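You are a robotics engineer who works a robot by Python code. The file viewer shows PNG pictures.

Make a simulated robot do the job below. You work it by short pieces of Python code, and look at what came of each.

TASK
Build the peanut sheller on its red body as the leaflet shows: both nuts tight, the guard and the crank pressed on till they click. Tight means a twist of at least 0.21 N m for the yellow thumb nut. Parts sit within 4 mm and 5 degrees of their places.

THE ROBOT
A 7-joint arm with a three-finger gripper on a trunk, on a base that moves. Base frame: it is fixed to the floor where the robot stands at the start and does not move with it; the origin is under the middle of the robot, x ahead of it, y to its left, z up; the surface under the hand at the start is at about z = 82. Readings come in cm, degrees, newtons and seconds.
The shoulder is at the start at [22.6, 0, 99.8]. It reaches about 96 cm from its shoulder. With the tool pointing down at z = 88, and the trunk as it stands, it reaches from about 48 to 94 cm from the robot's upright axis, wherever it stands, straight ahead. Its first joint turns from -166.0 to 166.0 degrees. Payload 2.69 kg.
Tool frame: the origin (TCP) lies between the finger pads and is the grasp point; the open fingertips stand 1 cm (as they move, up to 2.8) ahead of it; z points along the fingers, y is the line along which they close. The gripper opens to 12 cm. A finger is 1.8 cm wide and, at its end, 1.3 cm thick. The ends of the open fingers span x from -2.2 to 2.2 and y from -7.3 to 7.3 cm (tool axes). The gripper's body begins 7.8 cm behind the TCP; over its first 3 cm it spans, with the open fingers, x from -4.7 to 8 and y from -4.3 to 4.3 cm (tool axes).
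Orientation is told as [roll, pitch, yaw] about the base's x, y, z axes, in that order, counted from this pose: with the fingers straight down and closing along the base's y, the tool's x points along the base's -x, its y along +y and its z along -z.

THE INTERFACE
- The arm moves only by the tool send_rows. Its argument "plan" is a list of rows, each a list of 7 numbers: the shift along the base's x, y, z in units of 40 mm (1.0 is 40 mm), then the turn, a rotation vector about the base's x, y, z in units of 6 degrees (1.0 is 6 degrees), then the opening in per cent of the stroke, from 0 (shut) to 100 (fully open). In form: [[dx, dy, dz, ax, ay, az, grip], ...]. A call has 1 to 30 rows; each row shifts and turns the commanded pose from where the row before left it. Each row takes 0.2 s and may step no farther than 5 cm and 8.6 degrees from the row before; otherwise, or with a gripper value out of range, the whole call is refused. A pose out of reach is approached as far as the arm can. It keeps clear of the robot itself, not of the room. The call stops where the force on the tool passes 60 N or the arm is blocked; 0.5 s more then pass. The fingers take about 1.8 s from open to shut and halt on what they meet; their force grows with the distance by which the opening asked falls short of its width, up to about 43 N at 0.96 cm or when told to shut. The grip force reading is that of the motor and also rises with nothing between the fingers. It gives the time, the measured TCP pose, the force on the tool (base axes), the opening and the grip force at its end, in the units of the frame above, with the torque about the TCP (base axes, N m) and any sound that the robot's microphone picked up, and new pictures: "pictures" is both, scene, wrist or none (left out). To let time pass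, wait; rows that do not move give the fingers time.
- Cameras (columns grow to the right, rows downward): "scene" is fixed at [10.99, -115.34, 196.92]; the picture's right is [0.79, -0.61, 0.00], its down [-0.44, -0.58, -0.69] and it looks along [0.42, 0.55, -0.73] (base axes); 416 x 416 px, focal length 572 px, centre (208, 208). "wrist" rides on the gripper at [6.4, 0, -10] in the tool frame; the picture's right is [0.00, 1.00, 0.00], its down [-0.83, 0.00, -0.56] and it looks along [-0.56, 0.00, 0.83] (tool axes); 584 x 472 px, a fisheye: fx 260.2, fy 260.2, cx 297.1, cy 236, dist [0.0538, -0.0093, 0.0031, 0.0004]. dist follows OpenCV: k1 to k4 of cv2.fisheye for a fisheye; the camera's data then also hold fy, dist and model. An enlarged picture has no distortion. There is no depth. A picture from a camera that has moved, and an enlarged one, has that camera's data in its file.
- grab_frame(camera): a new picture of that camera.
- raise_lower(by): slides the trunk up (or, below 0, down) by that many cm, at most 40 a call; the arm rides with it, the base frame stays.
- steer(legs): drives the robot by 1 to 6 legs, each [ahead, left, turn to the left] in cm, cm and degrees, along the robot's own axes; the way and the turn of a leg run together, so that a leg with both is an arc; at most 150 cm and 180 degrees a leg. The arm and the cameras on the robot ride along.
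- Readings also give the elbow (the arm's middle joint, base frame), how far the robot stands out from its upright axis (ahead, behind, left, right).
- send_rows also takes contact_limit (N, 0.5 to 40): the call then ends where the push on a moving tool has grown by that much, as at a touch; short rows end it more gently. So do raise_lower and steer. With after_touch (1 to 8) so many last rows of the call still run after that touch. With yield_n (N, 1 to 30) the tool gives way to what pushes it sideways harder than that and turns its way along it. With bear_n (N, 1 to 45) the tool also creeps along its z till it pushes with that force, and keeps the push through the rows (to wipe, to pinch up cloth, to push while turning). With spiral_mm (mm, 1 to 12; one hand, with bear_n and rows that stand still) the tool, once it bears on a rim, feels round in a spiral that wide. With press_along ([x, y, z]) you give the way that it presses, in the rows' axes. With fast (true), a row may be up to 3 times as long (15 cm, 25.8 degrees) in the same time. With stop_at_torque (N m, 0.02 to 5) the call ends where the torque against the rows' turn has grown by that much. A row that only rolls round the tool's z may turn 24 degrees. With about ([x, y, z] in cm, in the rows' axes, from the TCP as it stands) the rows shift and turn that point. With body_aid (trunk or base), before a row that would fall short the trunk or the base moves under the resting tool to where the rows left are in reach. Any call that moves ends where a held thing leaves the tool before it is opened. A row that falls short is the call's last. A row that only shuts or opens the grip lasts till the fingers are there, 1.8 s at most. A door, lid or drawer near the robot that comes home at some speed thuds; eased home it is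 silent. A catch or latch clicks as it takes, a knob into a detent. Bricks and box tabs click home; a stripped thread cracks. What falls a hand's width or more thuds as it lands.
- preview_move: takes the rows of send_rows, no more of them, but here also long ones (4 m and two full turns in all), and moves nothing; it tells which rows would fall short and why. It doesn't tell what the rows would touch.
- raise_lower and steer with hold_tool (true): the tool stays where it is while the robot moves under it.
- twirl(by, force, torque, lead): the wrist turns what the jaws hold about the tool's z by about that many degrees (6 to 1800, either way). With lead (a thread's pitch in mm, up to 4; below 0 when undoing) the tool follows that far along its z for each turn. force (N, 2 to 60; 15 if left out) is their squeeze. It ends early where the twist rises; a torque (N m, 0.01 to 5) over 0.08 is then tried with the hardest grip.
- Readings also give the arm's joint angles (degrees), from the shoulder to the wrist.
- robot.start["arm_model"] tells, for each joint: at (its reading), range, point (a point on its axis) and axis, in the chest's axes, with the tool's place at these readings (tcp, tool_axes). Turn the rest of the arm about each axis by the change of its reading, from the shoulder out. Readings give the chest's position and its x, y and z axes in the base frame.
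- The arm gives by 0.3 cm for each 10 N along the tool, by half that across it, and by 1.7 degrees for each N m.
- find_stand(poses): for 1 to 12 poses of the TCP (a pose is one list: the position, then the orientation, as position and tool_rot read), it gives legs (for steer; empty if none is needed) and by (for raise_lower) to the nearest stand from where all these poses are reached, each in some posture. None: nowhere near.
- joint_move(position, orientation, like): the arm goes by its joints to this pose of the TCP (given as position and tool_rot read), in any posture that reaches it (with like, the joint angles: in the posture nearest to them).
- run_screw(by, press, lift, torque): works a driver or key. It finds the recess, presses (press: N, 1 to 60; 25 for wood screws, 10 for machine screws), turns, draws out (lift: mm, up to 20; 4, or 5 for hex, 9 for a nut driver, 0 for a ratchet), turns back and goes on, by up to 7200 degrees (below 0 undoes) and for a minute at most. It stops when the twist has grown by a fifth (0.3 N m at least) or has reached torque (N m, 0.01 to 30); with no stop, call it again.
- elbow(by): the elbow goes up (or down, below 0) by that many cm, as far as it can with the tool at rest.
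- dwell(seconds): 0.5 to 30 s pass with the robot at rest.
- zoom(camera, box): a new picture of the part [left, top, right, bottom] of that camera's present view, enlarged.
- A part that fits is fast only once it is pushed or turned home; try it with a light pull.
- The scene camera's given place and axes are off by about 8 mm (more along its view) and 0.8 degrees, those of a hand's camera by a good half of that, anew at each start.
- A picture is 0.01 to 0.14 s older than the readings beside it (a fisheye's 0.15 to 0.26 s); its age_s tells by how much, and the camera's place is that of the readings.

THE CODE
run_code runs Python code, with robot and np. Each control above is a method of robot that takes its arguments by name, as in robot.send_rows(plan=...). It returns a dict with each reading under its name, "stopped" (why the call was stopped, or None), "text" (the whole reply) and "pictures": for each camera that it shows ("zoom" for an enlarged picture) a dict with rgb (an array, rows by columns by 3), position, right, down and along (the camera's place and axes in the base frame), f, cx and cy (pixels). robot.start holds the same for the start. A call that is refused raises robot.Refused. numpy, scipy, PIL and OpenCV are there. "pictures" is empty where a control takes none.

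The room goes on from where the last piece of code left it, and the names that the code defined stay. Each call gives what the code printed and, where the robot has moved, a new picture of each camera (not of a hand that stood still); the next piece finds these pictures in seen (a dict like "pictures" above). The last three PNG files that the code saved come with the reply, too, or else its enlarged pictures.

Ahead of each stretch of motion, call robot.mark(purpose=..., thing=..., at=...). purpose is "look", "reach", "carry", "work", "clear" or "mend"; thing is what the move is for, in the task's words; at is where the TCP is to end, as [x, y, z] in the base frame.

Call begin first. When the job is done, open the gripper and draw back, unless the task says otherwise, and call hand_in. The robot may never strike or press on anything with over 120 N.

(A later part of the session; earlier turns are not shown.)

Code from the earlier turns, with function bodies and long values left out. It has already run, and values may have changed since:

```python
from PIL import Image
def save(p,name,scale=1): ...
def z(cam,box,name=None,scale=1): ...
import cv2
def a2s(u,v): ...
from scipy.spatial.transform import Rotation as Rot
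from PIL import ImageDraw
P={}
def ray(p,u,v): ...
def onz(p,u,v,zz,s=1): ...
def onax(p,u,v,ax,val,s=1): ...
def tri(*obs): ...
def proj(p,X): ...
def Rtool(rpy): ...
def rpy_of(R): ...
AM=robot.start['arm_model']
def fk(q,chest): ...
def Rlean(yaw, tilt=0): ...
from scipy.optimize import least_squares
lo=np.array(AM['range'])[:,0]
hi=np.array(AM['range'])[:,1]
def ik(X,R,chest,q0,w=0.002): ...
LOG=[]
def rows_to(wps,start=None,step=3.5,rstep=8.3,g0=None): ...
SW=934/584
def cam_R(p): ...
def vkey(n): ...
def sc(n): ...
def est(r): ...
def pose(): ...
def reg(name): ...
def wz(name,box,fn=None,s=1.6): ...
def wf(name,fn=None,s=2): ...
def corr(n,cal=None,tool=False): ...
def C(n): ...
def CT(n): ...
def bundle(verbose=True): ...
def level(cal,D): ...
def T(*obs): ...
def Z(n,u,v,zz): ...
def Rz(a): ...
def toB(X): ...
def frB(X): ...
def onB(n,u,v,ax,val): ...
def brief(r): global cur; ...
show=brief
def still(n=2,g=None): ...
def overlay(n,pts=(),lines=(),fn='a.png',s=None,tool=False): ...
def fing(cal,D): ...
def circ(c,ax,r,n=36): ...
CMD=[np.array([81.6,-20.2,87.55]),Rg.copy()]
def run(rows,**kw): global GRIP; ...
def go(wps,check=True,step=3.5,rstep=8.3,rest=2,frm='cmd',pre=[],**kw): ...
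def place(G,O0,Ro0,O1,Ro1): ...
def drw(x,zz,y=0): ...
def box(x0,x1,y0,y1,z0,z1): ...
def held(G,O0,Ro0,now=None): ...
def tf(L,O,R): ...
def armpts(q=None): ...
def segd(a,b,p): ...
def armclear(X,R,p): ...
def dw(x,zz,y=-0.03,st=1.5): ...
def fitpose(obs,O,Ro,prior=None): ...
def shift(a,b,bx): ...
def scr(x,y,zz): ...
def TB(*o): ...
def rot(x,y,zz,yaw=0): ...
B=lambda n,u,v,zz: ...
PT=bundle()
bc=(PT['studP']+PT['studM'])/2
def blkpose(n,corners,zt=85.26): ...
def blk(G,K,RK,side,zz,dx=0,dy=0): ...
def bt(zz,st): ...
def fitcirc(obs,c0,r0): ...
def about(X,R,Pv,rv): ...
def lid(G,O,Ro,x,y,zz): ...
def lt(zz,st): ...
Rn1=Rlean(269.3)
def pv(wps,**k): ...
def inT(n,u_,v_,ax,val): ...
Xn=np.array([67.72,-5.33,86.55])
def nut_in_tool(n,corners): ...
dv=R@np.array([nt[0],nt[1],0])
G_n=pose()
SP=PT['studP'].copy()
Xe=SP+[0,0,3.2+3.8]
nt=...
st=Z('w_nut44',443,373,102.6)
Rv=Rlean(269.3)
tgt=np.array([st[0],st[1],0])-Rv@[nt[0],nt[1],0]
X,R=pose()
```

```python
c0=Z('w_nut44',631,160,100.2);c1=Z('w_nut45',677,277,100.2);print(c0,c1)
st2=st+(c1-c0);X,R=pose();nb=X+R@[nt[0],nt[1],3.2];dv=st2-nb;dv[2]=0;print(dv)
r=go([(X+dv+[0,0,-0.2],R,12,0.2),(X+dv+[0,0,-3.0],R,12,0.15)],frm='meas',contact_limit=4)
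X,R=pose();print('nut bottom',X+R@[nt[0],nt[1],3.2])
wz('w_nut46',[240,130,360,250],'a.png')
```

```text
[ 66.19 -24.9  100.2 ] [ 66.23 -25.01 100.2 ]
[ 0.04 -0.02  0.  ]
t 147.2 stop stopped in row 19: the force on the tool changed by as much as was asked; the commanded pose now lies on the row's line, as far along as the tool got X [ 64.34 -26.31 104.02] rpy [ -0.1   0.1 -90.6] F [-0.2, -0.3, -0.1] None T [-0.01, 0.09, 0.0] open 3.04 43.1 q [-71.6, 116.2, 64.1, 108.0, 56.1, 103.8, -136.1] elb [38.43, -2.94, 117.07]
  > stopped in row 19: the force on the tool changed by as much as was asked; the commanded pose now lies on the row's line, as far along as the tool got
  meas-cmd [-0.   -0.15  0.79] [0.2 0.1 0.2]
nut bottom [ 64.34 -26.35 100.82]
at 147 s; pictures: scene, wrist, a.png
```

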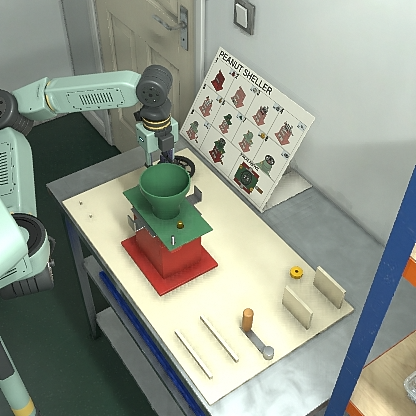

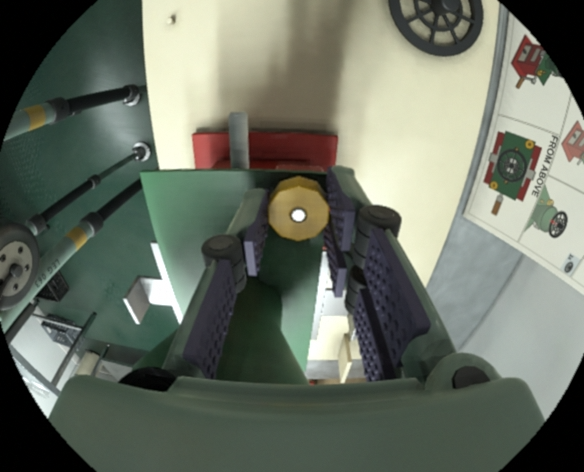

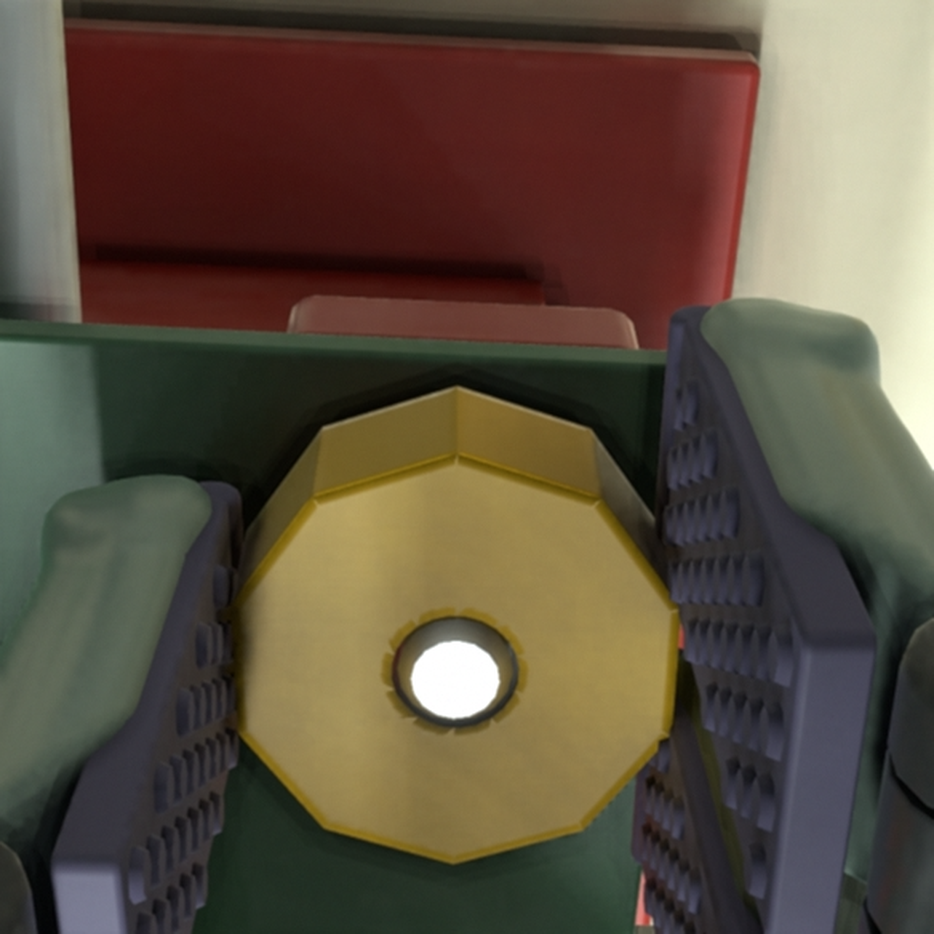

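```python
robot.mark(purpose='work',thing='thumb nut',at=list(map(float,pose()[0]+[0,0,-0.6])))
r=robot.twirl(by=1800,force=15,torque=0.3,lead=1.25);show(r)
CMD[0],CMD[1]=pose()
wz('w_nut47',[240,130,360,250],'a.png')
P['s_47']=z('scene',[115,130,235,270],'c.png',2.2)
```

```text
t 228.3 stop None X [ 64.41 -26.25 103.28] rpy [ -0.3   0.2 -21.4] F [-0.2, 0.1, 0.0] [-0.05, 0.1, 0.12] T [0.03, -0.02, -0.02] open 4.52 0.1 q [-64.6, 104.3, 57.0, 108.1, 63.5, 115.2, 147.5] elb [42.99, -2.26, 110.15]
  > fingers rolled: 831.0
  > strokes: 5
at 228 s; pictures: scene, wrist, a.png, c.png
```

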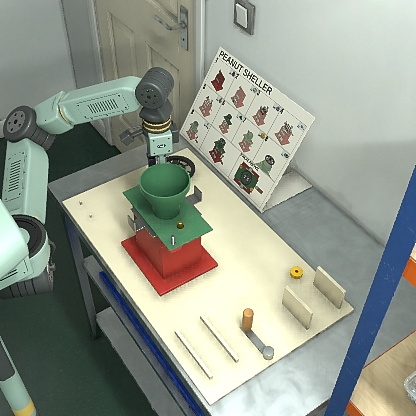

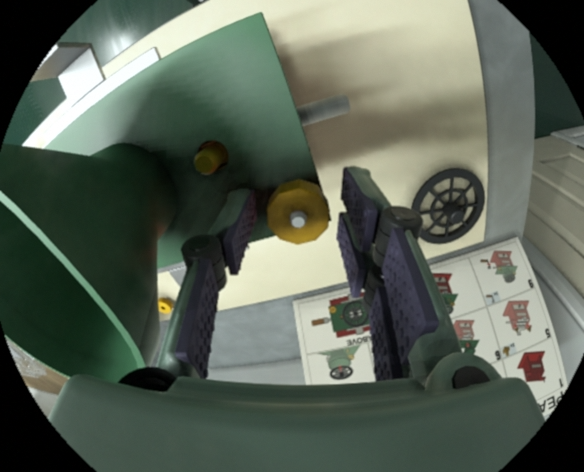

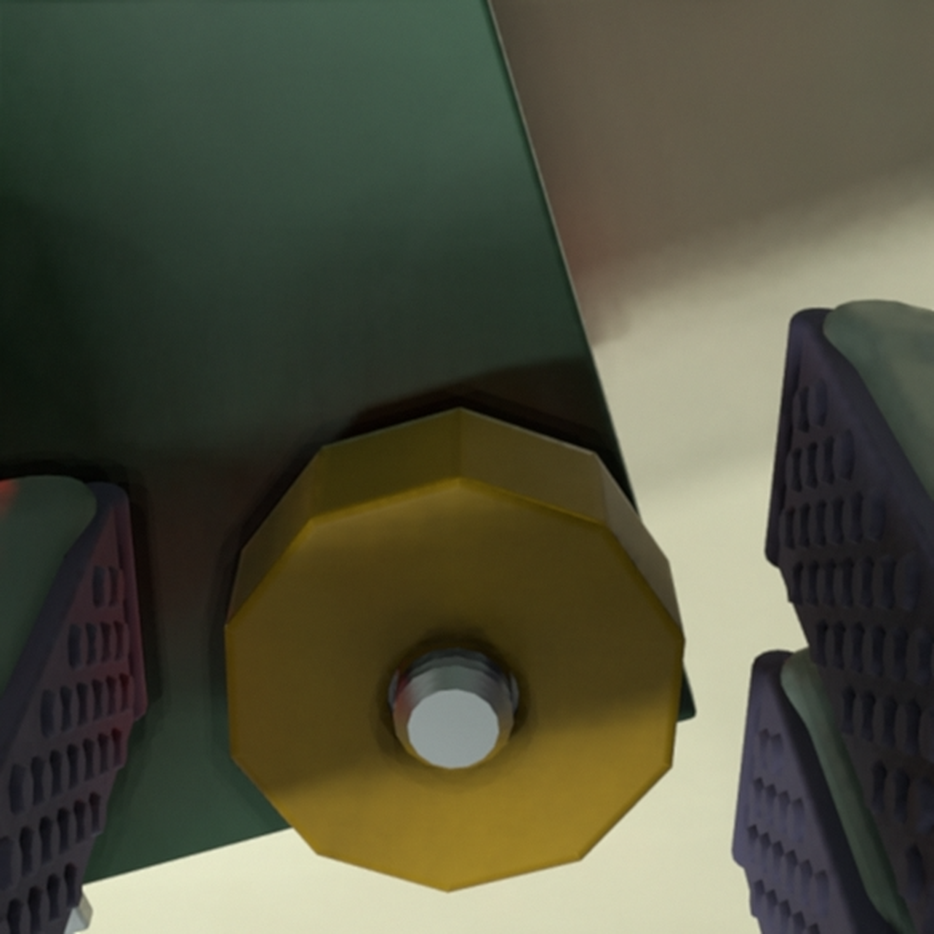

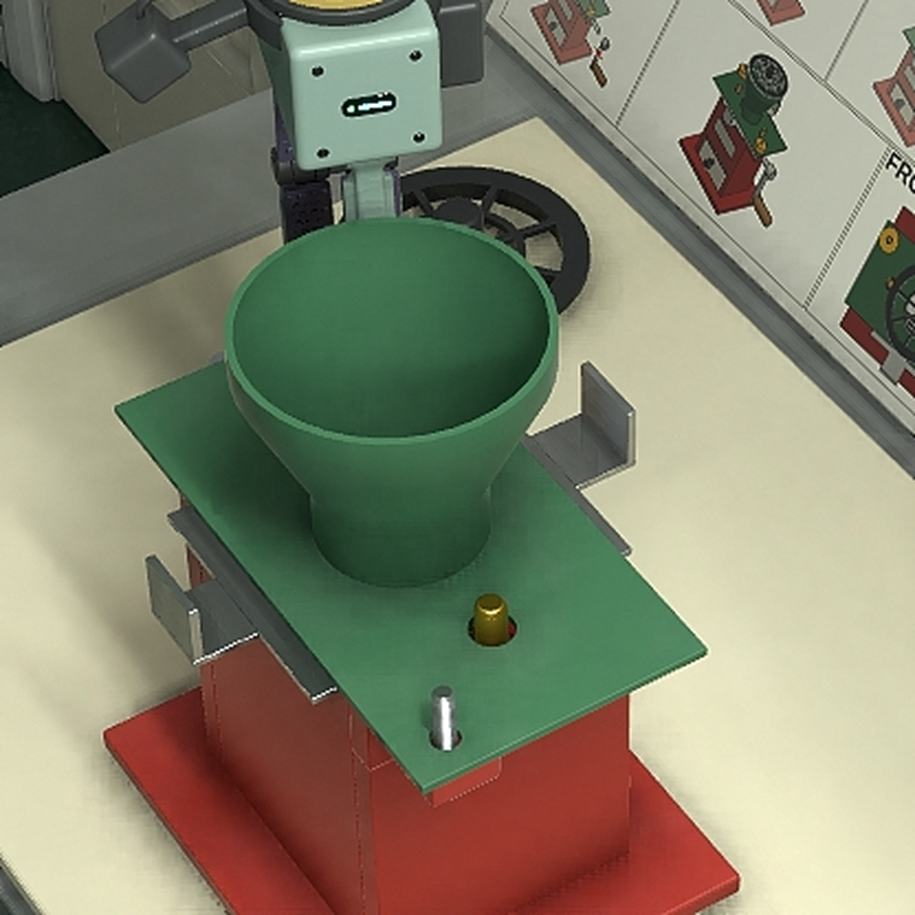

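```python
print(r['text'])
nt=nut_in_tool('w_nut47',((459,477),(604,523),(685,639),(672,764),(581,859),(448,891),(314,853),(231,755),(225,627),(310,519)));print(nt)
X,R=pose();print('nut top',X+R@nt)
nt0=nut_in_tool('w_nut46',((458,453),(601,500),(682,613),(670,737),(582,831),(454,863),(324,828),(236,729),(232,605),(313,497)));print(nt0,104.02-nt0[2])
```

```text
t: 228.3
position: [64.4, -26.27, 103.24]
tool_rot: [-0.3, 0.2, -21.4]
contact_force: [-0.2, 0.1, 0.0]
mean force: [-0.05, 0.1, 0.12]
ft_torque: [0.03, -0.02, -0.02]
opening: 4.52
finger_force: 0.1
joint angles: [-64.6, 104.3, 57.0, 108.1, 63.5, 115.2, 147.5]
elbow: [42.99, -2.26, 110.15]
trunk travel left (down, up): [-57.1, 4.2]
robot x, y, heading: [2.9, -32.28, 0.0]
stands out: [66.5, 30.6, 36.7, 30.6]
chest position: [15.64, -32.12, 99.41]
chest axes: [[1.0, -0.0001, 0.0], [0.0001, 1.0, 0.0], [0.0, 0.0, 1.0]]
fingers rolled: 831.0
strokes: 5
[-0.01  0.02  1.1 ]
nut top [ 64.42 -26.24 102.19]
[0.   0.03 1.43] 102.59497743582916
at 228 s; pictures: none, as the robot has not moved
```

```python
GRIP=37.7
X,R=pose()
run(rows_to([(X+[0,0,0.4],R,33)],start=(X,R)))
r=robot.twirl(by=1080,force=15,torque=0.3,lead=1.25);show(r)
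CMD[0],CMD[1]=pose();GRIP=r['opening']/12*100
wz('w_nut48',[240,130,360,250],'a.png')
```

```text
t 229.1 stop None X [ 64.3  -26.24 103.85] rpy [ -0.3   0.2 -21.4] F [-0.3, -0.1, 0.2] None T [0.0, 0.0, -0.01] open 3.9 0.0 q [-65.5, 106.2, 57.6, 107.5, 62.2, 114.0, 148.5] elb [42.76, -2.27, 111.45]
  meas-cmd [-0.11  0.01  0.17] [-0. -0.  0.]
t 290.6 stop None X [ 64.39 -26.25 103.6 ] rpy [ -0.1  -0.1 -22.4] F [-0.4, 0.2, -0.3] [-0.43, -0.1, -0.2] T [0.02, 0.01, 0.01] open 4.66 0.0 q [-64.6, 104.8, 56.6, 107.7, 63.3, 115.3, 148.7] elb [43.02, -2.57, 110.19]
  > fingers rolled: 360.0
  > strokes: 8
at 291 s; pictures: scene, wrist, a.png
```

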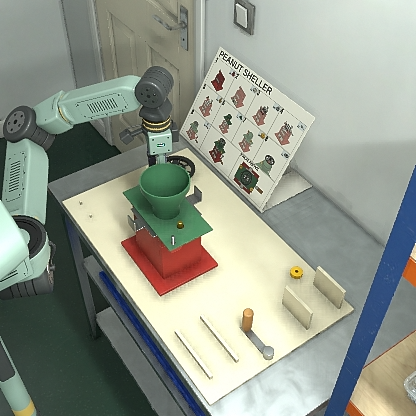

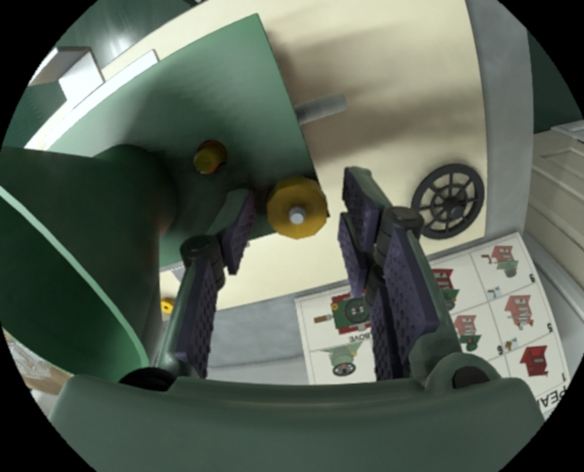

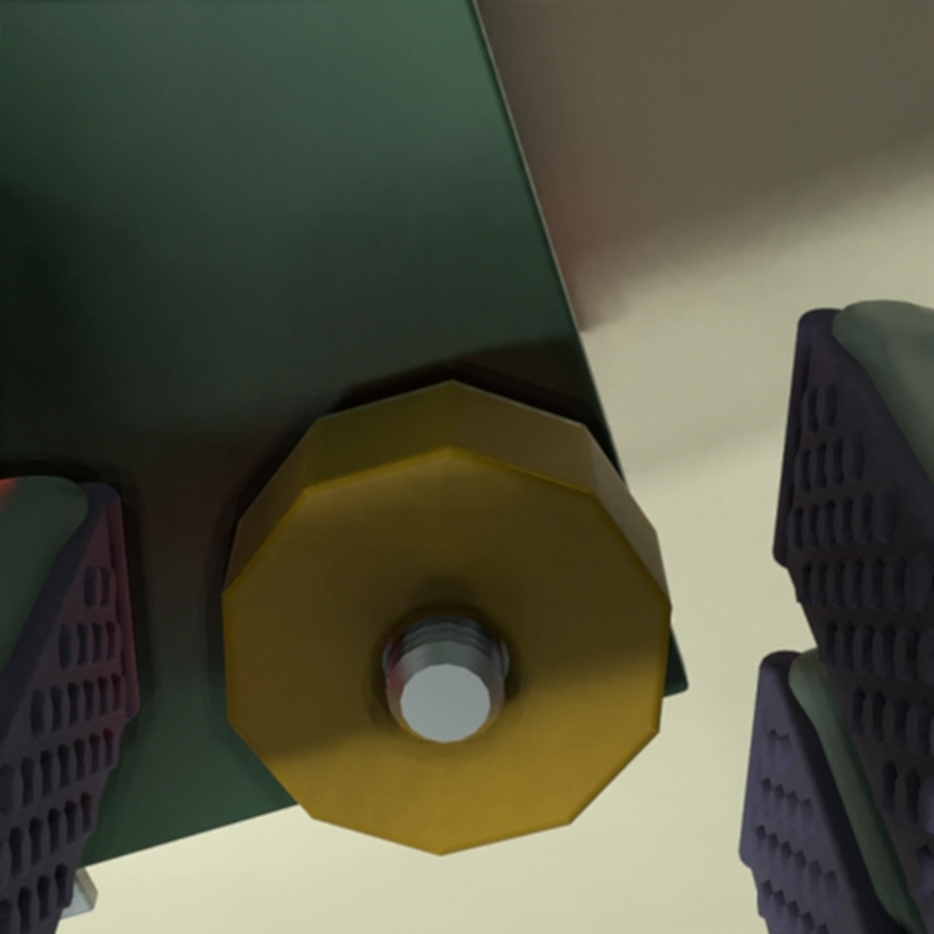

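```python
print(r['text'])
nt=nut_in_tool('w_nut48',((450,446),(592,491),(672,607),(660,729),(571,824),(441,855),(310,818),(228,721),(222,596),(304,489)));print(nt)
X,R=pose();print('nut top',X+R@nt, 'stud top in tool',onax(CT('w_nut48'),445,703,0,nt[0],SW))
```

```text
t: 290.6
position: [64.36, -26.36, 103.62]
tool_rot: [-0.1, -0.1, -22.4]
contact_force: [-0.4, 0.2, -0.3]
mean force: [-0.43, -0.1, -0.2]
ft_torque: [0.02, 0.01, 0.01]
opening: 4.66
finger_force: 0.0
joint angles: [-64.6, 104.8, 56.6, 107.7, 63.3, 115.3, 148.7]
elbow: [43.02, -2.57, 110.19]
trunk travel left (down, up): [-56.9, 4.5]
robot x, y, heading: [2.9, -32.28, 0.0]
stands out: [66.5, 30.6, 36.6, 30.6]
chest position: [15.63, -32.02, 99.15]
chest axes: [[1.0, -0.0001, 0.0], [0.0001, 1.0, 0.0], [0.0, 0.0, 1.0]]
fingers rolled: 360.0
strokes: 8
[ 0.03 -0.03  1.48]
nut top [ 64.35 -26.27 102.12] stud top in tool [ 0.03 -0.04  0.95]
at 291 s; pictures: none, as the robot has not moved
```

```python
X,R=pose()
rows=[[0,0,0,0,0,0,34.]]+[[0,0,0,0,0,24/6,34.]]*10+[[0,0,0,0,0,12/6,34.]]
print(robot.preview_move(plan=rows)['text'])
run(rows)
r=robot.twirl(by=720,force=15,torque=0.3,lead=1.25);show(r)
CMD[0],CMD[1]=pose();GRIP=r['opening']/12*100
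wz('w_nut49',[240,130,360,250],'a.png')
```

```text
every row is in reach
t 293.7 stop None X [ 64.32 -26.23 103.64] rpy [   0.    -0.3 -130.2] F [0.6, 0.4, -0.7] None T [-0.01, 0.0, 0.04] open 4.04 0.0 q [-72.6, 118.2, 64.9, 107.6, 54.5, 102.3, -95.2] elb [38.03, -3.67, 117.76]
  meas-cmd [-0.07  0.01  0.05] [-0.2  0.   0.2]
t 334.9 stop the twist at the wrist rose to the torque asked for X [ 64.52 -26.33 103.36] rpy [  0.2  -0.1 130.3] F [-0.4, -0.2, -0.1] [-0.14, -0.2, 0.17] T [0.01, 0.01, 0.0] open 4.56 0.0 q [-65.6, 106.7, 58.1, 107.4, 62.1, 113.4, -2.9] elb [42.58, -2.37, 111.42]
  > fingers rolled: 261.0
  > strokes: 4
  > stopped: the twist at the wrist rose to the torque asked for
at 335 s; pictures: scene, wrist, a.png
```

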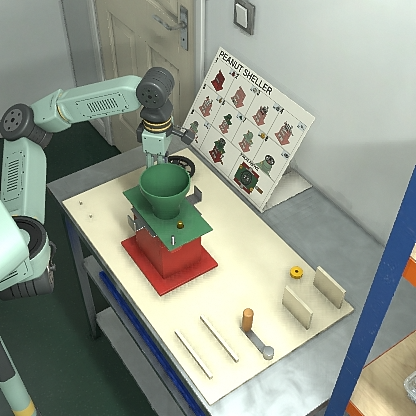

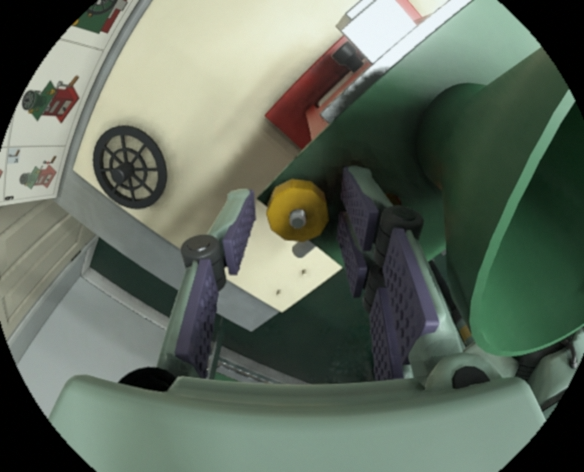

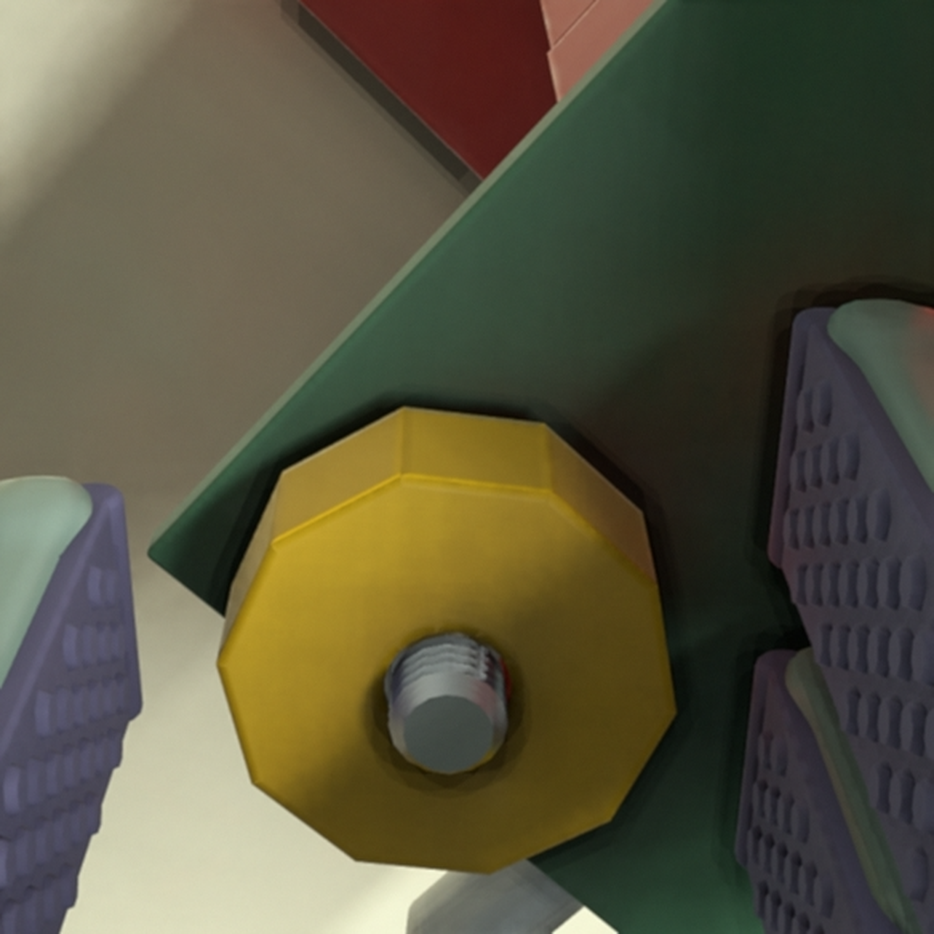

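```python
nt=nut_in_tool('w_nut49',((403,472),(551,488),(657,583),(676,711),(613,821),(492,874),(356,860),(251,781),(217,663),(272,543)));print(nt)
X,R=pose();s_=onax(CT('w_nut49'),447,734,0,nt[0],SW);print('nut top',X+R@nt,'stud proud',nt[2]-s_[2])
print('lid corner',Z('w_nut49',151,555,100.2))
wz('w_hop49',[400,100,584,370],'b.png')
P['s_49']=z('scene',[115,130,235,270],'c.png',2.2)
wz('w_guard49',[80,115,180,215],'a.png')
```

```text
[-0.07 -0.01  1.35]
nut top [ 64.47 -26.27 102.01] stud proud 0.6227247206820601
lid corner [ 66.26 -24.89 100.2 ]
at 335 s; pictures: b.png, c.png, a.png
```

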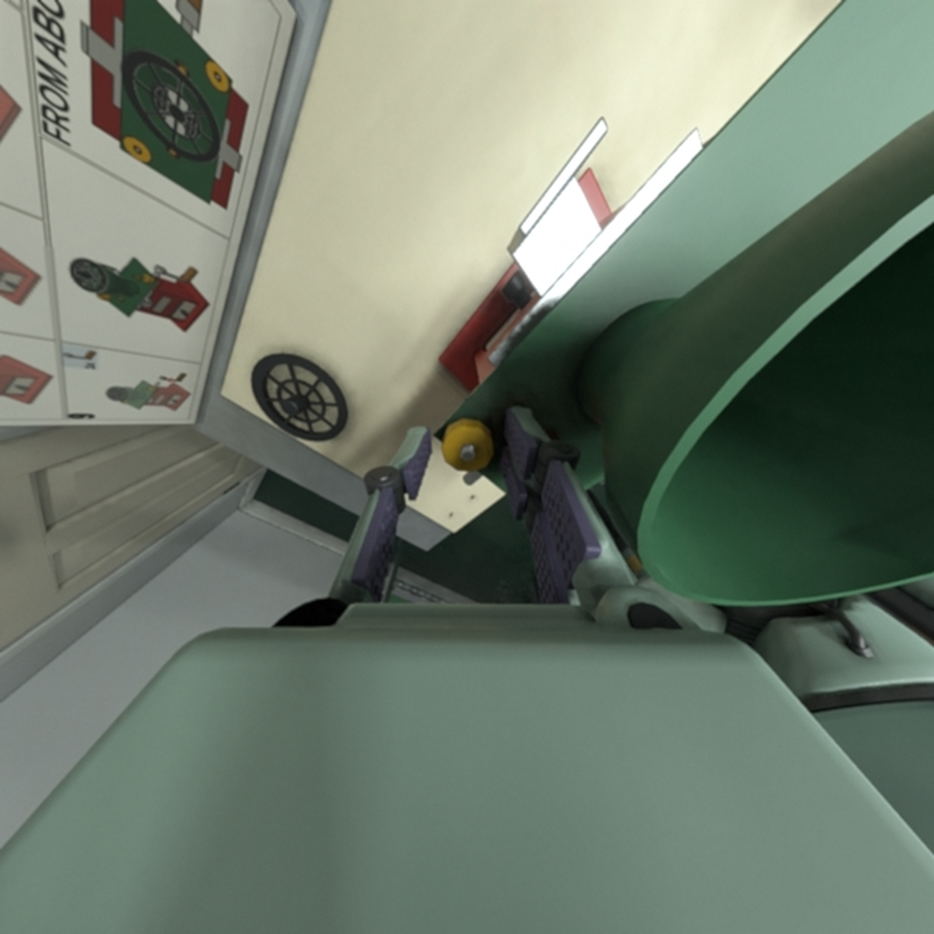

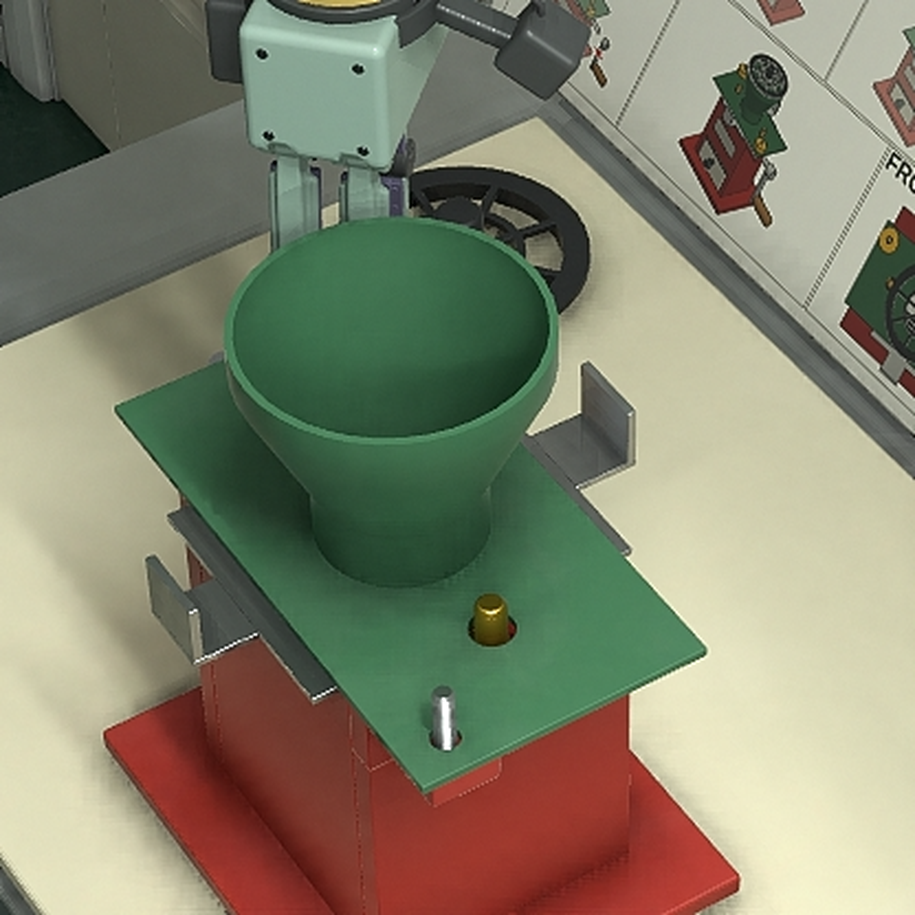

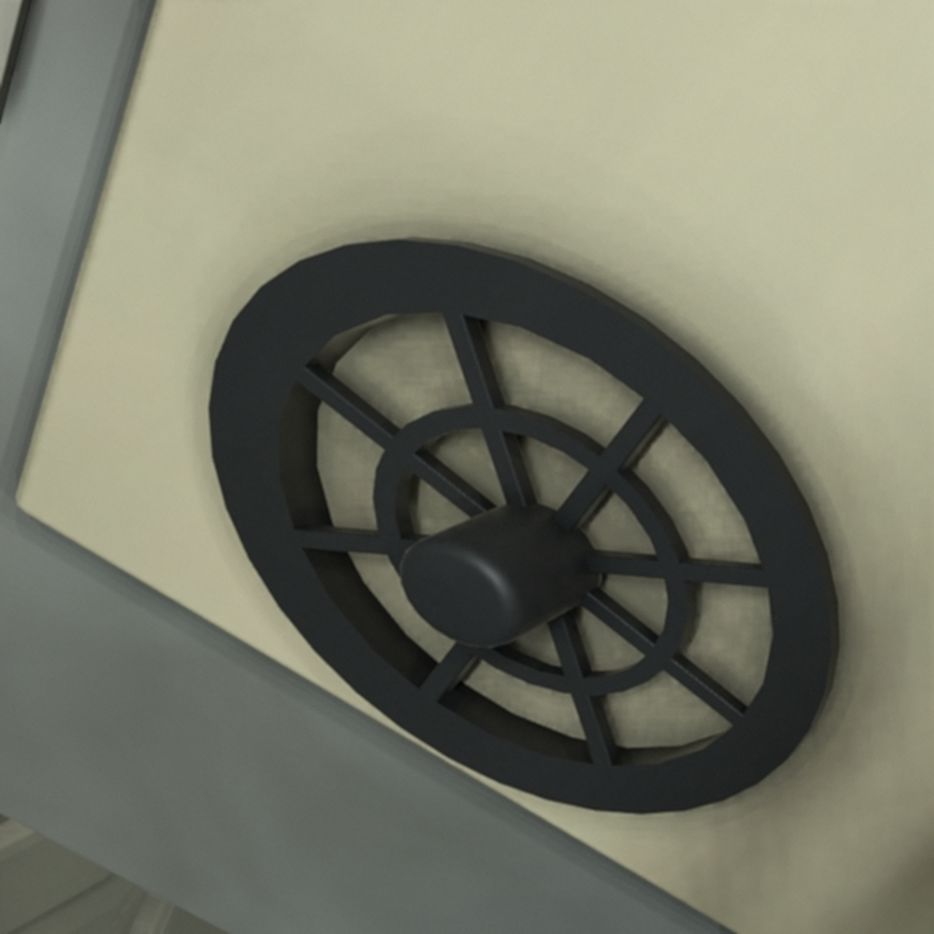

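```python
def jac(q,ch):
    Rm=np.eye(3);t=np.zeros(3);A=[];Pp=[]
    for i in range(7):
        a=np.array(AM['axis'][i]);a=a/np.linalg.norm(a);p=np.array(AM['point'][i])
        A.append(Rm@a);Pp.append(Rm@p+t+ch)
        Ri=Rot.from_rotvec(a*np.radians(q[i]-AM['at'][i])).as_matrix();t=Rm@(p-Ri@p)+t;Rm=Rm@Ri
    X=Rm@np.array(AM['tcp'])+t+ch;R=Rm@np.array(AM['tool_axes']).T
    J=np.array([np.r_[np.cross(a,X-p),a] for a,p in zip(A,Pp)]).T
    return X,R,J,np.array(Pp)
def simarm(q,ch,path,W=np.ones(7)):
    q=np.array(q,float);out=[]
    for X1,R1 in path:
        for it in range(3):
            X,R,J,Pp=jac(q,ch);e=np.r_[X1-X,Rot.from_matrix(R1@R.T).as_rotvec()]
            w=W.copy()
            for k in range(3):
                dq=np.degrees(w*(J.T@np.linalg.solve((J*w)@J.T+1e-6*np.eye(6),e)))
                bad=((q+dq>hi)&(dq>0))|((q+dq<lo)&(dq<0))
                if not (bad&(w>1e-3)).any(): break
                w[bad]=1e-4
            q=np.clip(q+dq,lo-.3,hi+.3)
        out.append((q.copy(),jac(q,ch)[3],np.linalg.norm(jac(q,ch)[0]-X1)))
    return out
def path_of(X,R,rows):
    o=[]
    for w in rows:
        X=X+np.array(w[:3])*4;R=Rot.from_rotvec(np.array(w[3:6])*6,degrees=True).as_matrix()@R;o.append((X,R))
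    return o
for a,b in zip(LOG[:-1],LOG[1:]):
    Xa,Ra=est(a);Xb,Rb=est(b)
    if np.linalg.norm(Xa-Xb)>12 and a['t']>3:
        mid=(Xa+Xb)/2;mid[2]=max(Xa[2],Xb[2],106)
        Rmid=Rot.from_rotvec(Rot.from_matrix(Rb@Ra.T).as_rotvec()/2).as_matrix()@Ra
        rows=rows_to([(mid,Rmid,0),(Xb,Rb,0)],start=(Xa,Ra),step=2,rstep=5)
        o=simarm(a['joint angles'],np.array(a['chest position']),path_of(Xa,Ra,rows))
        print(b['t'],o[-1][1][3].round(0),b['elbow'],o[-1][0].round(0)[:3],b['joint angles'][:3])
```

```text
5.7 [ 47. -13. 122.] [47.11, -12.7, 121.39] [-48. 124.  56.] [-48.1, 123.7, 56.0]
8.3 [ 45. -10. 121.] [46.46, -8.83, 118.17] [-56. 124.  76.] [-54.7, 119.4, 72.5]
11.6 [ 47.  -5. 111.] [46.54, -4.72, 110.92] [-58. 109.  93.] [-58.3, 108.4, 92.2]
22.4 [ 57. -17. 111.] [56.83, -16.91, 109.6] [-32. 108.  97.] [-31.8, 106.1, 93.4]
33.5 [ 59. -35. 113.] [59.33, -35.0, 112.83] [ -1. 111.  81.] [-1.5, 110.2, 80.3]
42.6 [ 43.  -5. 116.] [42.63, -4.54, 116.0] [-62. 113.  40.] [-62.3, 112.2, 39.9]
53.0 [ 24.   3. 110.] [23.3, 1.4, 113.06] [-98. 104.  69.] [-99.7, 109.7, 71.8]
62.3 [ 40.  -6. 121.] [41.07, -5.64, 119.39] [-68. 124.  63.] [-65.4, 119.8, 61.3]
70.1 [ 44.  -3. 112.] [43.99, -3.2, 111.62] [-64. 108.  81.] [-63.6, 108.0, 81.0]
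77.9 [ 42.  -2. 112.] [39.47, -2.58, 115.62] [-65. 106.  52.] [-69.9, 112.1, 55.8]
85.0 [ 53. -14. 115.] [54.35, -13.77, 112.4] [-39. 114.  93.] [-39.0, 109.3, 87.7]
92.6 [ 49. -10. 116.] [48.87, -9.66, 116.62] [-49. 114.  58.] [-49.3, 113.8, 57.7]
99.7 [ 55. -26. 121.] [57.45, -27.13, 115.84] [-18. 123.  76.] [-14.7, 114.4, 70.6]
103.2 [ 52. -10. 111.] [50.41, -9.08, 113.49] [-45. 104.  55.] [-47.9, 109.1, 58.2]
115.9 [ 56. -26. 119.] [58.16, -27.15, 114.0] [-18. 121.  76.] [-14.4, 111.4, 71.4]
124.1 [ 44.  -8. 119.] [44.86, -7.68, 118.43] [-57. 118.  51.] [-56.5, 117.1, 50.8]
133.5 [ 33.   2. 109.] [32.73, 1.89, 110.35] [-84. 104.  80.] [-84.2, 106.1, 82.0]
141.1 [ 38.  -5. 121.] [38.59, -4.91, 119.63] [-72. 123.  62.] [-70.4, 120.7, 60.9]
at 335 s; pictures: none, as the robot has not moved
```

```python
HC=np.array([bc[0],bc[1],109.8])
def dhop(p):
    r=np.linalg.norm(p[:2]-HC[:2]);dz=max(p[2]-HC[2],0)
    return np.hypot(max(r-5.7,0),dz)
def armroom(Pp):
    segs=[(Pp[1],Pp[3]),(Pp[3],Pp[4]),(Pp[4],Pp[5])]
    return min(dhop(a+t*(b-a)) for a,b in segs for t in np.linspace(0,1,12))
def swivel_to(q,ch,dz):
    X,R,J,Pp=jac(np.array(q,float),ch);q=np.array(q,float);z0=Pp[3][2]
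    for i in range(400):
        X1,R1,J,Pp=jac(q,ch)
        if Pp[3][2]>=z0+dz: break
        n=np.linalg.svd(J)[2][-1];n=n*np.sign(jac(q+n*.1,ch)[3][3][2]-Pp[3][2])
        q2=q+n*.4
        if (q2>hi).any() or (q2<lo).any(): break
        q=simarm(q2,ch,[(X,R)])[0][0]
    return q
def tryplan(wps,dbase=(0,0,0),up=0,start=None,q=None,verbose=True):
    ch=np.array(cur['chest position']);X,R=start or pose();q=np.array(cur['joint angles'] if q is None else q,float)
    ch2=ch+dbase;X=X+dbase
    if up: q=swivel_to(q,ch2,up)
    o=simarm(q,ch2,path_of(X,R,rows_to(wps,start=(X,R))))
    rm=[armroom(k[1]) for k in o]
    if verbose: print('min room',round(min(rm),1),'at',int(np.argmin(rm)),'/',len(o),'end room',round(rm[-1],1),'elbow',o[-1][1][3].round(0),'q',o[-1][0].round(0),'err',round(max(k[2] for k in o),2))
    return o
N2=PT['nut2']
X,R=pose()
for yaw in (90,130,200):
  for db in ((0,0,4.4),(0,-15,4.4),(0,-25,4.4)):
    for up in (0,12):
        print(yaw,db,up,end=' ')
        st=(X+[6,0,10]-np.array(db)*[0,0,1],R)
        o0=simarm(cur['joint angles'],np.array(cur['chest position']),path_of(X,R,rows_to([(st[0],R,0)],start=(X,R))))
        tryplan([([78,-52,104],Rlean((yaw+130)/2),30),([82,-59.3,95],Rlean(yaw),30),([82,-59.3,86.5],Rlean(yaw),30)],db,up,start=st,q=o0[-1][0])
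```

```text
90 (0, 0, 4.4) 0 min room 0.0 at 14 / 16 end room 0.0 elbow [ 61. -30. 108.] q [-10.  98.  90.  70.  83.  92.  29.] err 0.0
90 (0, 0, 4.4) 12 min room 0.4 at 15 / 16 end room 0.4 elbow [ 61. -30. 111.] q [ -9. 103.  98.  70.  75.  87.  30.] err 0.0
90 (0, -15, 4.4) 0 min room 0.0 at 9 / 12 end room 0.0 elbow [ 58. -32. 107.] q [-30.  95.  86.  84.  85.  94.  36.] err 0.0
90 (0, -15, 4.4) 12 min room 0.2 at 11 / 12 end room 0.2 elbow [ 58. -32. 111.] q [-30. 102.  94.  84.  78.  88.  37.] err 0.0
90 (0, -25, 4.4) 0 min room 0.0 at 8 / 11 end room 0.0 elbow [ 55. -36. 106.] q [-42.  93.  84.  88.  87.  97.  44.] err 0.0
90 (0, -25, 4.4) 12 min room 0.0 at 10 / 11 end room 0.0 elbow [ 54. -36. 110.] q [-42. 100.  91.  88.  80.  89.  45.] err 0.0
130 (0, 0, 4.4) 0 min room 0.0 at 15 / 16 end room 0.0 elbow [ 61. -30. 110.] q [-10. 100.  94.  70.  79.  90. -10.] err 0.0
130 (0, 0, 4.4) 12 min room 1.9 at 15 / 16 end room 1.9 elbow [ 61. -30. 113.] q [ -9. 106. 102.  70.  71.  84.  -9.] err 0.0
130 (0, -15, 4.4) 0 min room 0.0 at 10 / 12 end room 0.0 elbow [ 58. -32. 109.] q [-30.  99.  90.  84.  81.  91.  -4.] err 0.0
130 (0, -15, 4.4) 12 min room 2.4 at 11 / 12 end room 2.4 elbow [ 57. -33. 113.] q [-30. 106.  98.  84.  73.  84.  -2.] err 0.0
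130 (0, -25, 4.4) 0 min room 0.0 at 9 / 11 end room 0.0 elbow [ 55. -36. 108.] q [-42.  97.  87.  88.  84.  93.   4.] err 0.0
130 (0, -25, 4.4) 12 min room 2.4 at 10 / 11 end room 2.4 elbow [ 54. -37. 112.] q [-42. 105.  96.  88.  75.  85.   6.] err 0.0
200 (0, 0, 4.4) 0 min room 1.9 at 16 / 17 end room 1.9 elbow [ 61. -30. 113.] q [ -9. 106. 102.  70.  71.  84. -79.] err 0.0
200 (0, 0, 4.4) 12 min room 3.4 at 16 / 17 end room 3.4 elbow [ 60. -31. 115.] q [ -8. 110. 109.  70.  64.  80. -77.] err 0.0
200 (0, -15, 4.4) 0 min room 2.2 at 12 / 13 end room 2.2 elbow [ 57. -33. 113.] q [-30. 106.  98.  84.  73.  84. -72.] err 0.0
200 (0, -15, 4.4) 12 min room 5.8 at 12 / 13 end room 5.8 elbow [ 57. -35. 117.] q [-28. 114. 108.  84.  64.  76. -69.] err 0.0
200 (0, -25, 4.4) 0 min room 1.9 at 12 / 13 end room 1.9 elbow [ 54. -36. 112.] q [-42. 104.  95.  88.  76.  86. -65.] err 0.0
200 (0, -25, 4.4) 12 min room 6.3 at 12 / 13 end room 6.3 elbow [ 53. -38. 117.] q [-40. 114. 106.  88.  65.  77. -61.] err 0.0
at 335 s; pictures: none, as the robot has not moved
```

```python
def seq(steps,q,ch,X,R):
    q=np.array(q,float);ch=np.array(ch,float);X=np.array(X,float)
    for s in steps:
        if s[0]=='base':
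            d_=np.array(s[1],float);ch=ch+d_;X=X+d_;print(' base',s[1],'X',X.round(0),'room',round(armroom(jac(q,ch)[3]),1))
        elif s[0]=='elbow':
            q=swivel_to(q,ch,s[1]);Pp=jac(q,ch)[3];print(' elbow',Pp[3].round(0),q.round(0),'room',round(armroom(Pp),1))
        else:
            o=simarm(q,ch,path_of(X,R,rows_to(s[1],start=(X,R))));q=o[-1][0];X,R=np.array(s[1][-1][0],float),s[1][-1][1]
            print(' move',X,'min room',round(min(armroom(k[1]) for k in o),1),'elbow',o[-1][1][3].round(0),q.round(0),'err',round(max(k[2] for k in o),2))
    return q,ch,X,R
X,R=pose();q0=cur['joint angles'];ch0=cur['chest position']
print('A elbow up')
seq([('base',(0,0,4.4)),('m',[([72,-22,107],Rlean(140),30),([81,-36,100],Rlean(165),30)]),('elbow',20),('m',[([82,-59.3,91],Rlean(205),30)]),('m',[([82,-59.3,86.5],Rlean(205),30)]),('m',[([81,-59,96],Rlean(205),30),([68,-55,108],Rlean(190),30),([55.5,-44.8,109.6],Rlean(177),30)])],q0,ch0,X,R)
print('B drive')
for dy in (-35,-42):
  seq([('base',(0,0,4.4)),('m',[([66,-24,114],Rlean(130),30)]),('base',(0,dy,0)),('m',[([82,-59.3,100],Rlean(170),30),([82,-59.3,86.5],Rlean(170),30)]),('m',[([81,-59,96],Rlean(170),30),([68,-55,108],Rlean(170),30),([55.5,-44.8,109.6],Rlean(177),30)])],q0,ch0,X,R)
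```

```text
A elbow up
 base (0, 0, 4.4) X [ 65. -26. 108.] room 20.5
 move [ 81. -36. 100.] min room 13.5 elbow [ 54. -13. 115.] [-39. 107.  79.  82.  74. 103. -31.] err 0.0
 elbow [ 51. -16. 123.] [-40. 124.  99.  82.  55.  88. -24.] room 16.1
 move [ 82.  -59.3  91. ] min room 6.5 elbow [ 58. -32. 119.] [ -6. 117. 114.  68.  55.  80. -79.] err 0.0
 move [ 82.  -59.3  86.5] min room 4.9 elbow [ 59. -32. 117.] [ -6. 114. 116.  70.  57.  76. -80.] err 0.0
 move [ 55.5 -44.8 109.6] min room 6.3 elbow [ 47. -11. 123.] [-50. 120.  56. 116.  47. 103. -78.] err 0.0
B drive
 base (0, 0, 4.4) X [ 65. -26. 108.] room 20.5
 move [ 66. -24. 114.] min room 23.6 elbow [ 40.  -4. 121.] [-68. 117.  60.  96.  57. 114.   8.] err 0.0
 base (0, -35, 0) X [ 66. -59. 114.] room 18.0
 move [ 82.  -59.3  86.5] min room 3.5 elbow [ 50. -42. 111.] [-51. 102.  93.  86.  77.  87. -24.] err 0.0
 move [ 55.5 -44.8 109.6] min room 4.7 elbow [ 24. -35. 119.] [-99. 113.  58. 109.  56. 110. -20.] err 0.0
 base (0, 0, 4.4) X [ 65. -26. 108.] room 20.5
 move [ 66. -24. 114.] min room 23.6 elbow [ 40.  -4. 121.] [-68. 117.  60.  96.  57. 114.   8.] err 0.0
 base (0, -42, 0) X [ 66. -66. 114.] room 20.3
 move [ 82.  -59.3  86.5] min room 7.2 elbow [ 48. -47. 110.] [-56. 100.  92.  83.  80.  90. -16.] err 0.0
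 move [ 55.5 -44.8 109.6] min room 7.6 elbow [ 23. -41. 118.] [-101.  112.   62.  101.   61.  111.   -8.] err 0.0
at 335 s; pictures: none, as the robot has not moved
```

```python
def ikq2(X,R,ch,q2):
    q0=np.array([-20,q2,90,80,60,90,0.])
    def f(x):
        q=np.r_[x[0],q2,x[1:]];t,Rm,_=fk(q,ch);return np.r_[t-X,np.cross(Rm[:,2],R[:,2])*30,(x[5])*1e-3]
    s=least_squares(f,np.delete(q0,1));q=np.r_[s.x[0],q2,s.x[1:]];return q,np.linalg.norm(s.fun[:6])
for dx,dy in ((0,0),(0,-15),(0,-30),(0,-45),(-8,-15),(-8,-25),(-8,-35),(-12,-30)):
    ch=np.array([15.6+dx,-32.1+dy,103.5]);s=''
    for nm,Xp in (('nut2',[82,-59.3,86.5]),('crank',[61.3,-72,87]),('studM',[55.5,-44.8,104]),('guard',[79.5,-10.3,87])):
        s+=' | '+nm
        for q2 in (100,112,123):
            q,e=ikq2(np.array(Xp,float),Rlean(0),ch,q2);s+=' %4.1f'%armroom(jac(q,ch)[3]) if e<.1 and abs(q[5])<115 else '   --'
    print(dx,dy,s)
```

```text
0 0  | nut2  0.0  4.2  8.5 | crank  0.0  4.4  9.6 | studM 10.7 15.0 17.6 | guard 24.6 24.1 23.1
0 -15  | nut2  0.0  5.1  9.8 | crank  0.0  5.5 10.8 | studM 12.6 16.3 18.0 | guard 17.9 16.6 14.5
0 -30  | nut2  0.2  6.1 11.5 | crank  3.0  8.4 14.0 | studM 15.0 17.5 18.3 | guard   --   --   --
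0 -45  | nut2  8.8 11.7 16.5 | crank 14.5 17.1 20.7 | studM 16.6 18.1 18.3 | guard   --   --   --
-8 -15  | nut2  0.3  6.0 12.9 | crank  2.3  7.7 13.4 | studM 12.9 16.2 18.0 | guard  6.7   --   --
-8 -25  | nut2  3.6  7.9 14.4 | crank  6.0 10.0 15.2 | studM 14.3 17.0 18.2 | guard   --   --   --
-8 -35  | nut2  8.1 11.5 17.5 | crank 11.3 14.2 18.3 | studM 15.5 17.6 18.3 | guard   --   --   --
-12 -30  | nut2  9.4 13.3   -- | crank 11.0 13.9 18.2 | studM   -- 17.4 18.3 | guard   --   --   --
at 335 s; pictures: none, as the robot has not moved
```

```python
def floormap(n,zz=0):
    xs=np.linspace(90,-130,660);ys=np.linspace(50,-170,660)
    Xg_,Yg=np.meshgrid(xs,ys,indexing='ij');W_=np.stack([Xg_.ravel(),Yg.ravel(),np.full(Xg_.size,zz)],1)
    p=C(n);uv=proj(p,W_).astype(np.float32).reshape(660,660,2)
    im=cv2.remap(P[n]['rgb'],uv[...,0],uv[...,1],cv2.INTER_LINEAR);im=np.clip(im*1.6,0,255).astype(np.uint8)
    im=Image.fromarray(im);dr=ImageDraw.Draw(im)
    for (x,y),c in (((3,-32.3),'cyan'),((-5,-66),'yellow')):
        u_,v_=(50-y)*3,(90-x)*3;dr.ellipse([u_-92,v_-92,u_+92,v_+92],outline=c)
    return im
ims=[floormap(n) for n in ('w1','w2','w30','w11')]
W_=Image.new('RGB',(1320,1320))
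for i,im in enumerate(ims): W_.paste(im,((i%2)*660,(i//2)*660))
W_.save('a.png')
```

```text
at 335 s; pictures: a.png
```

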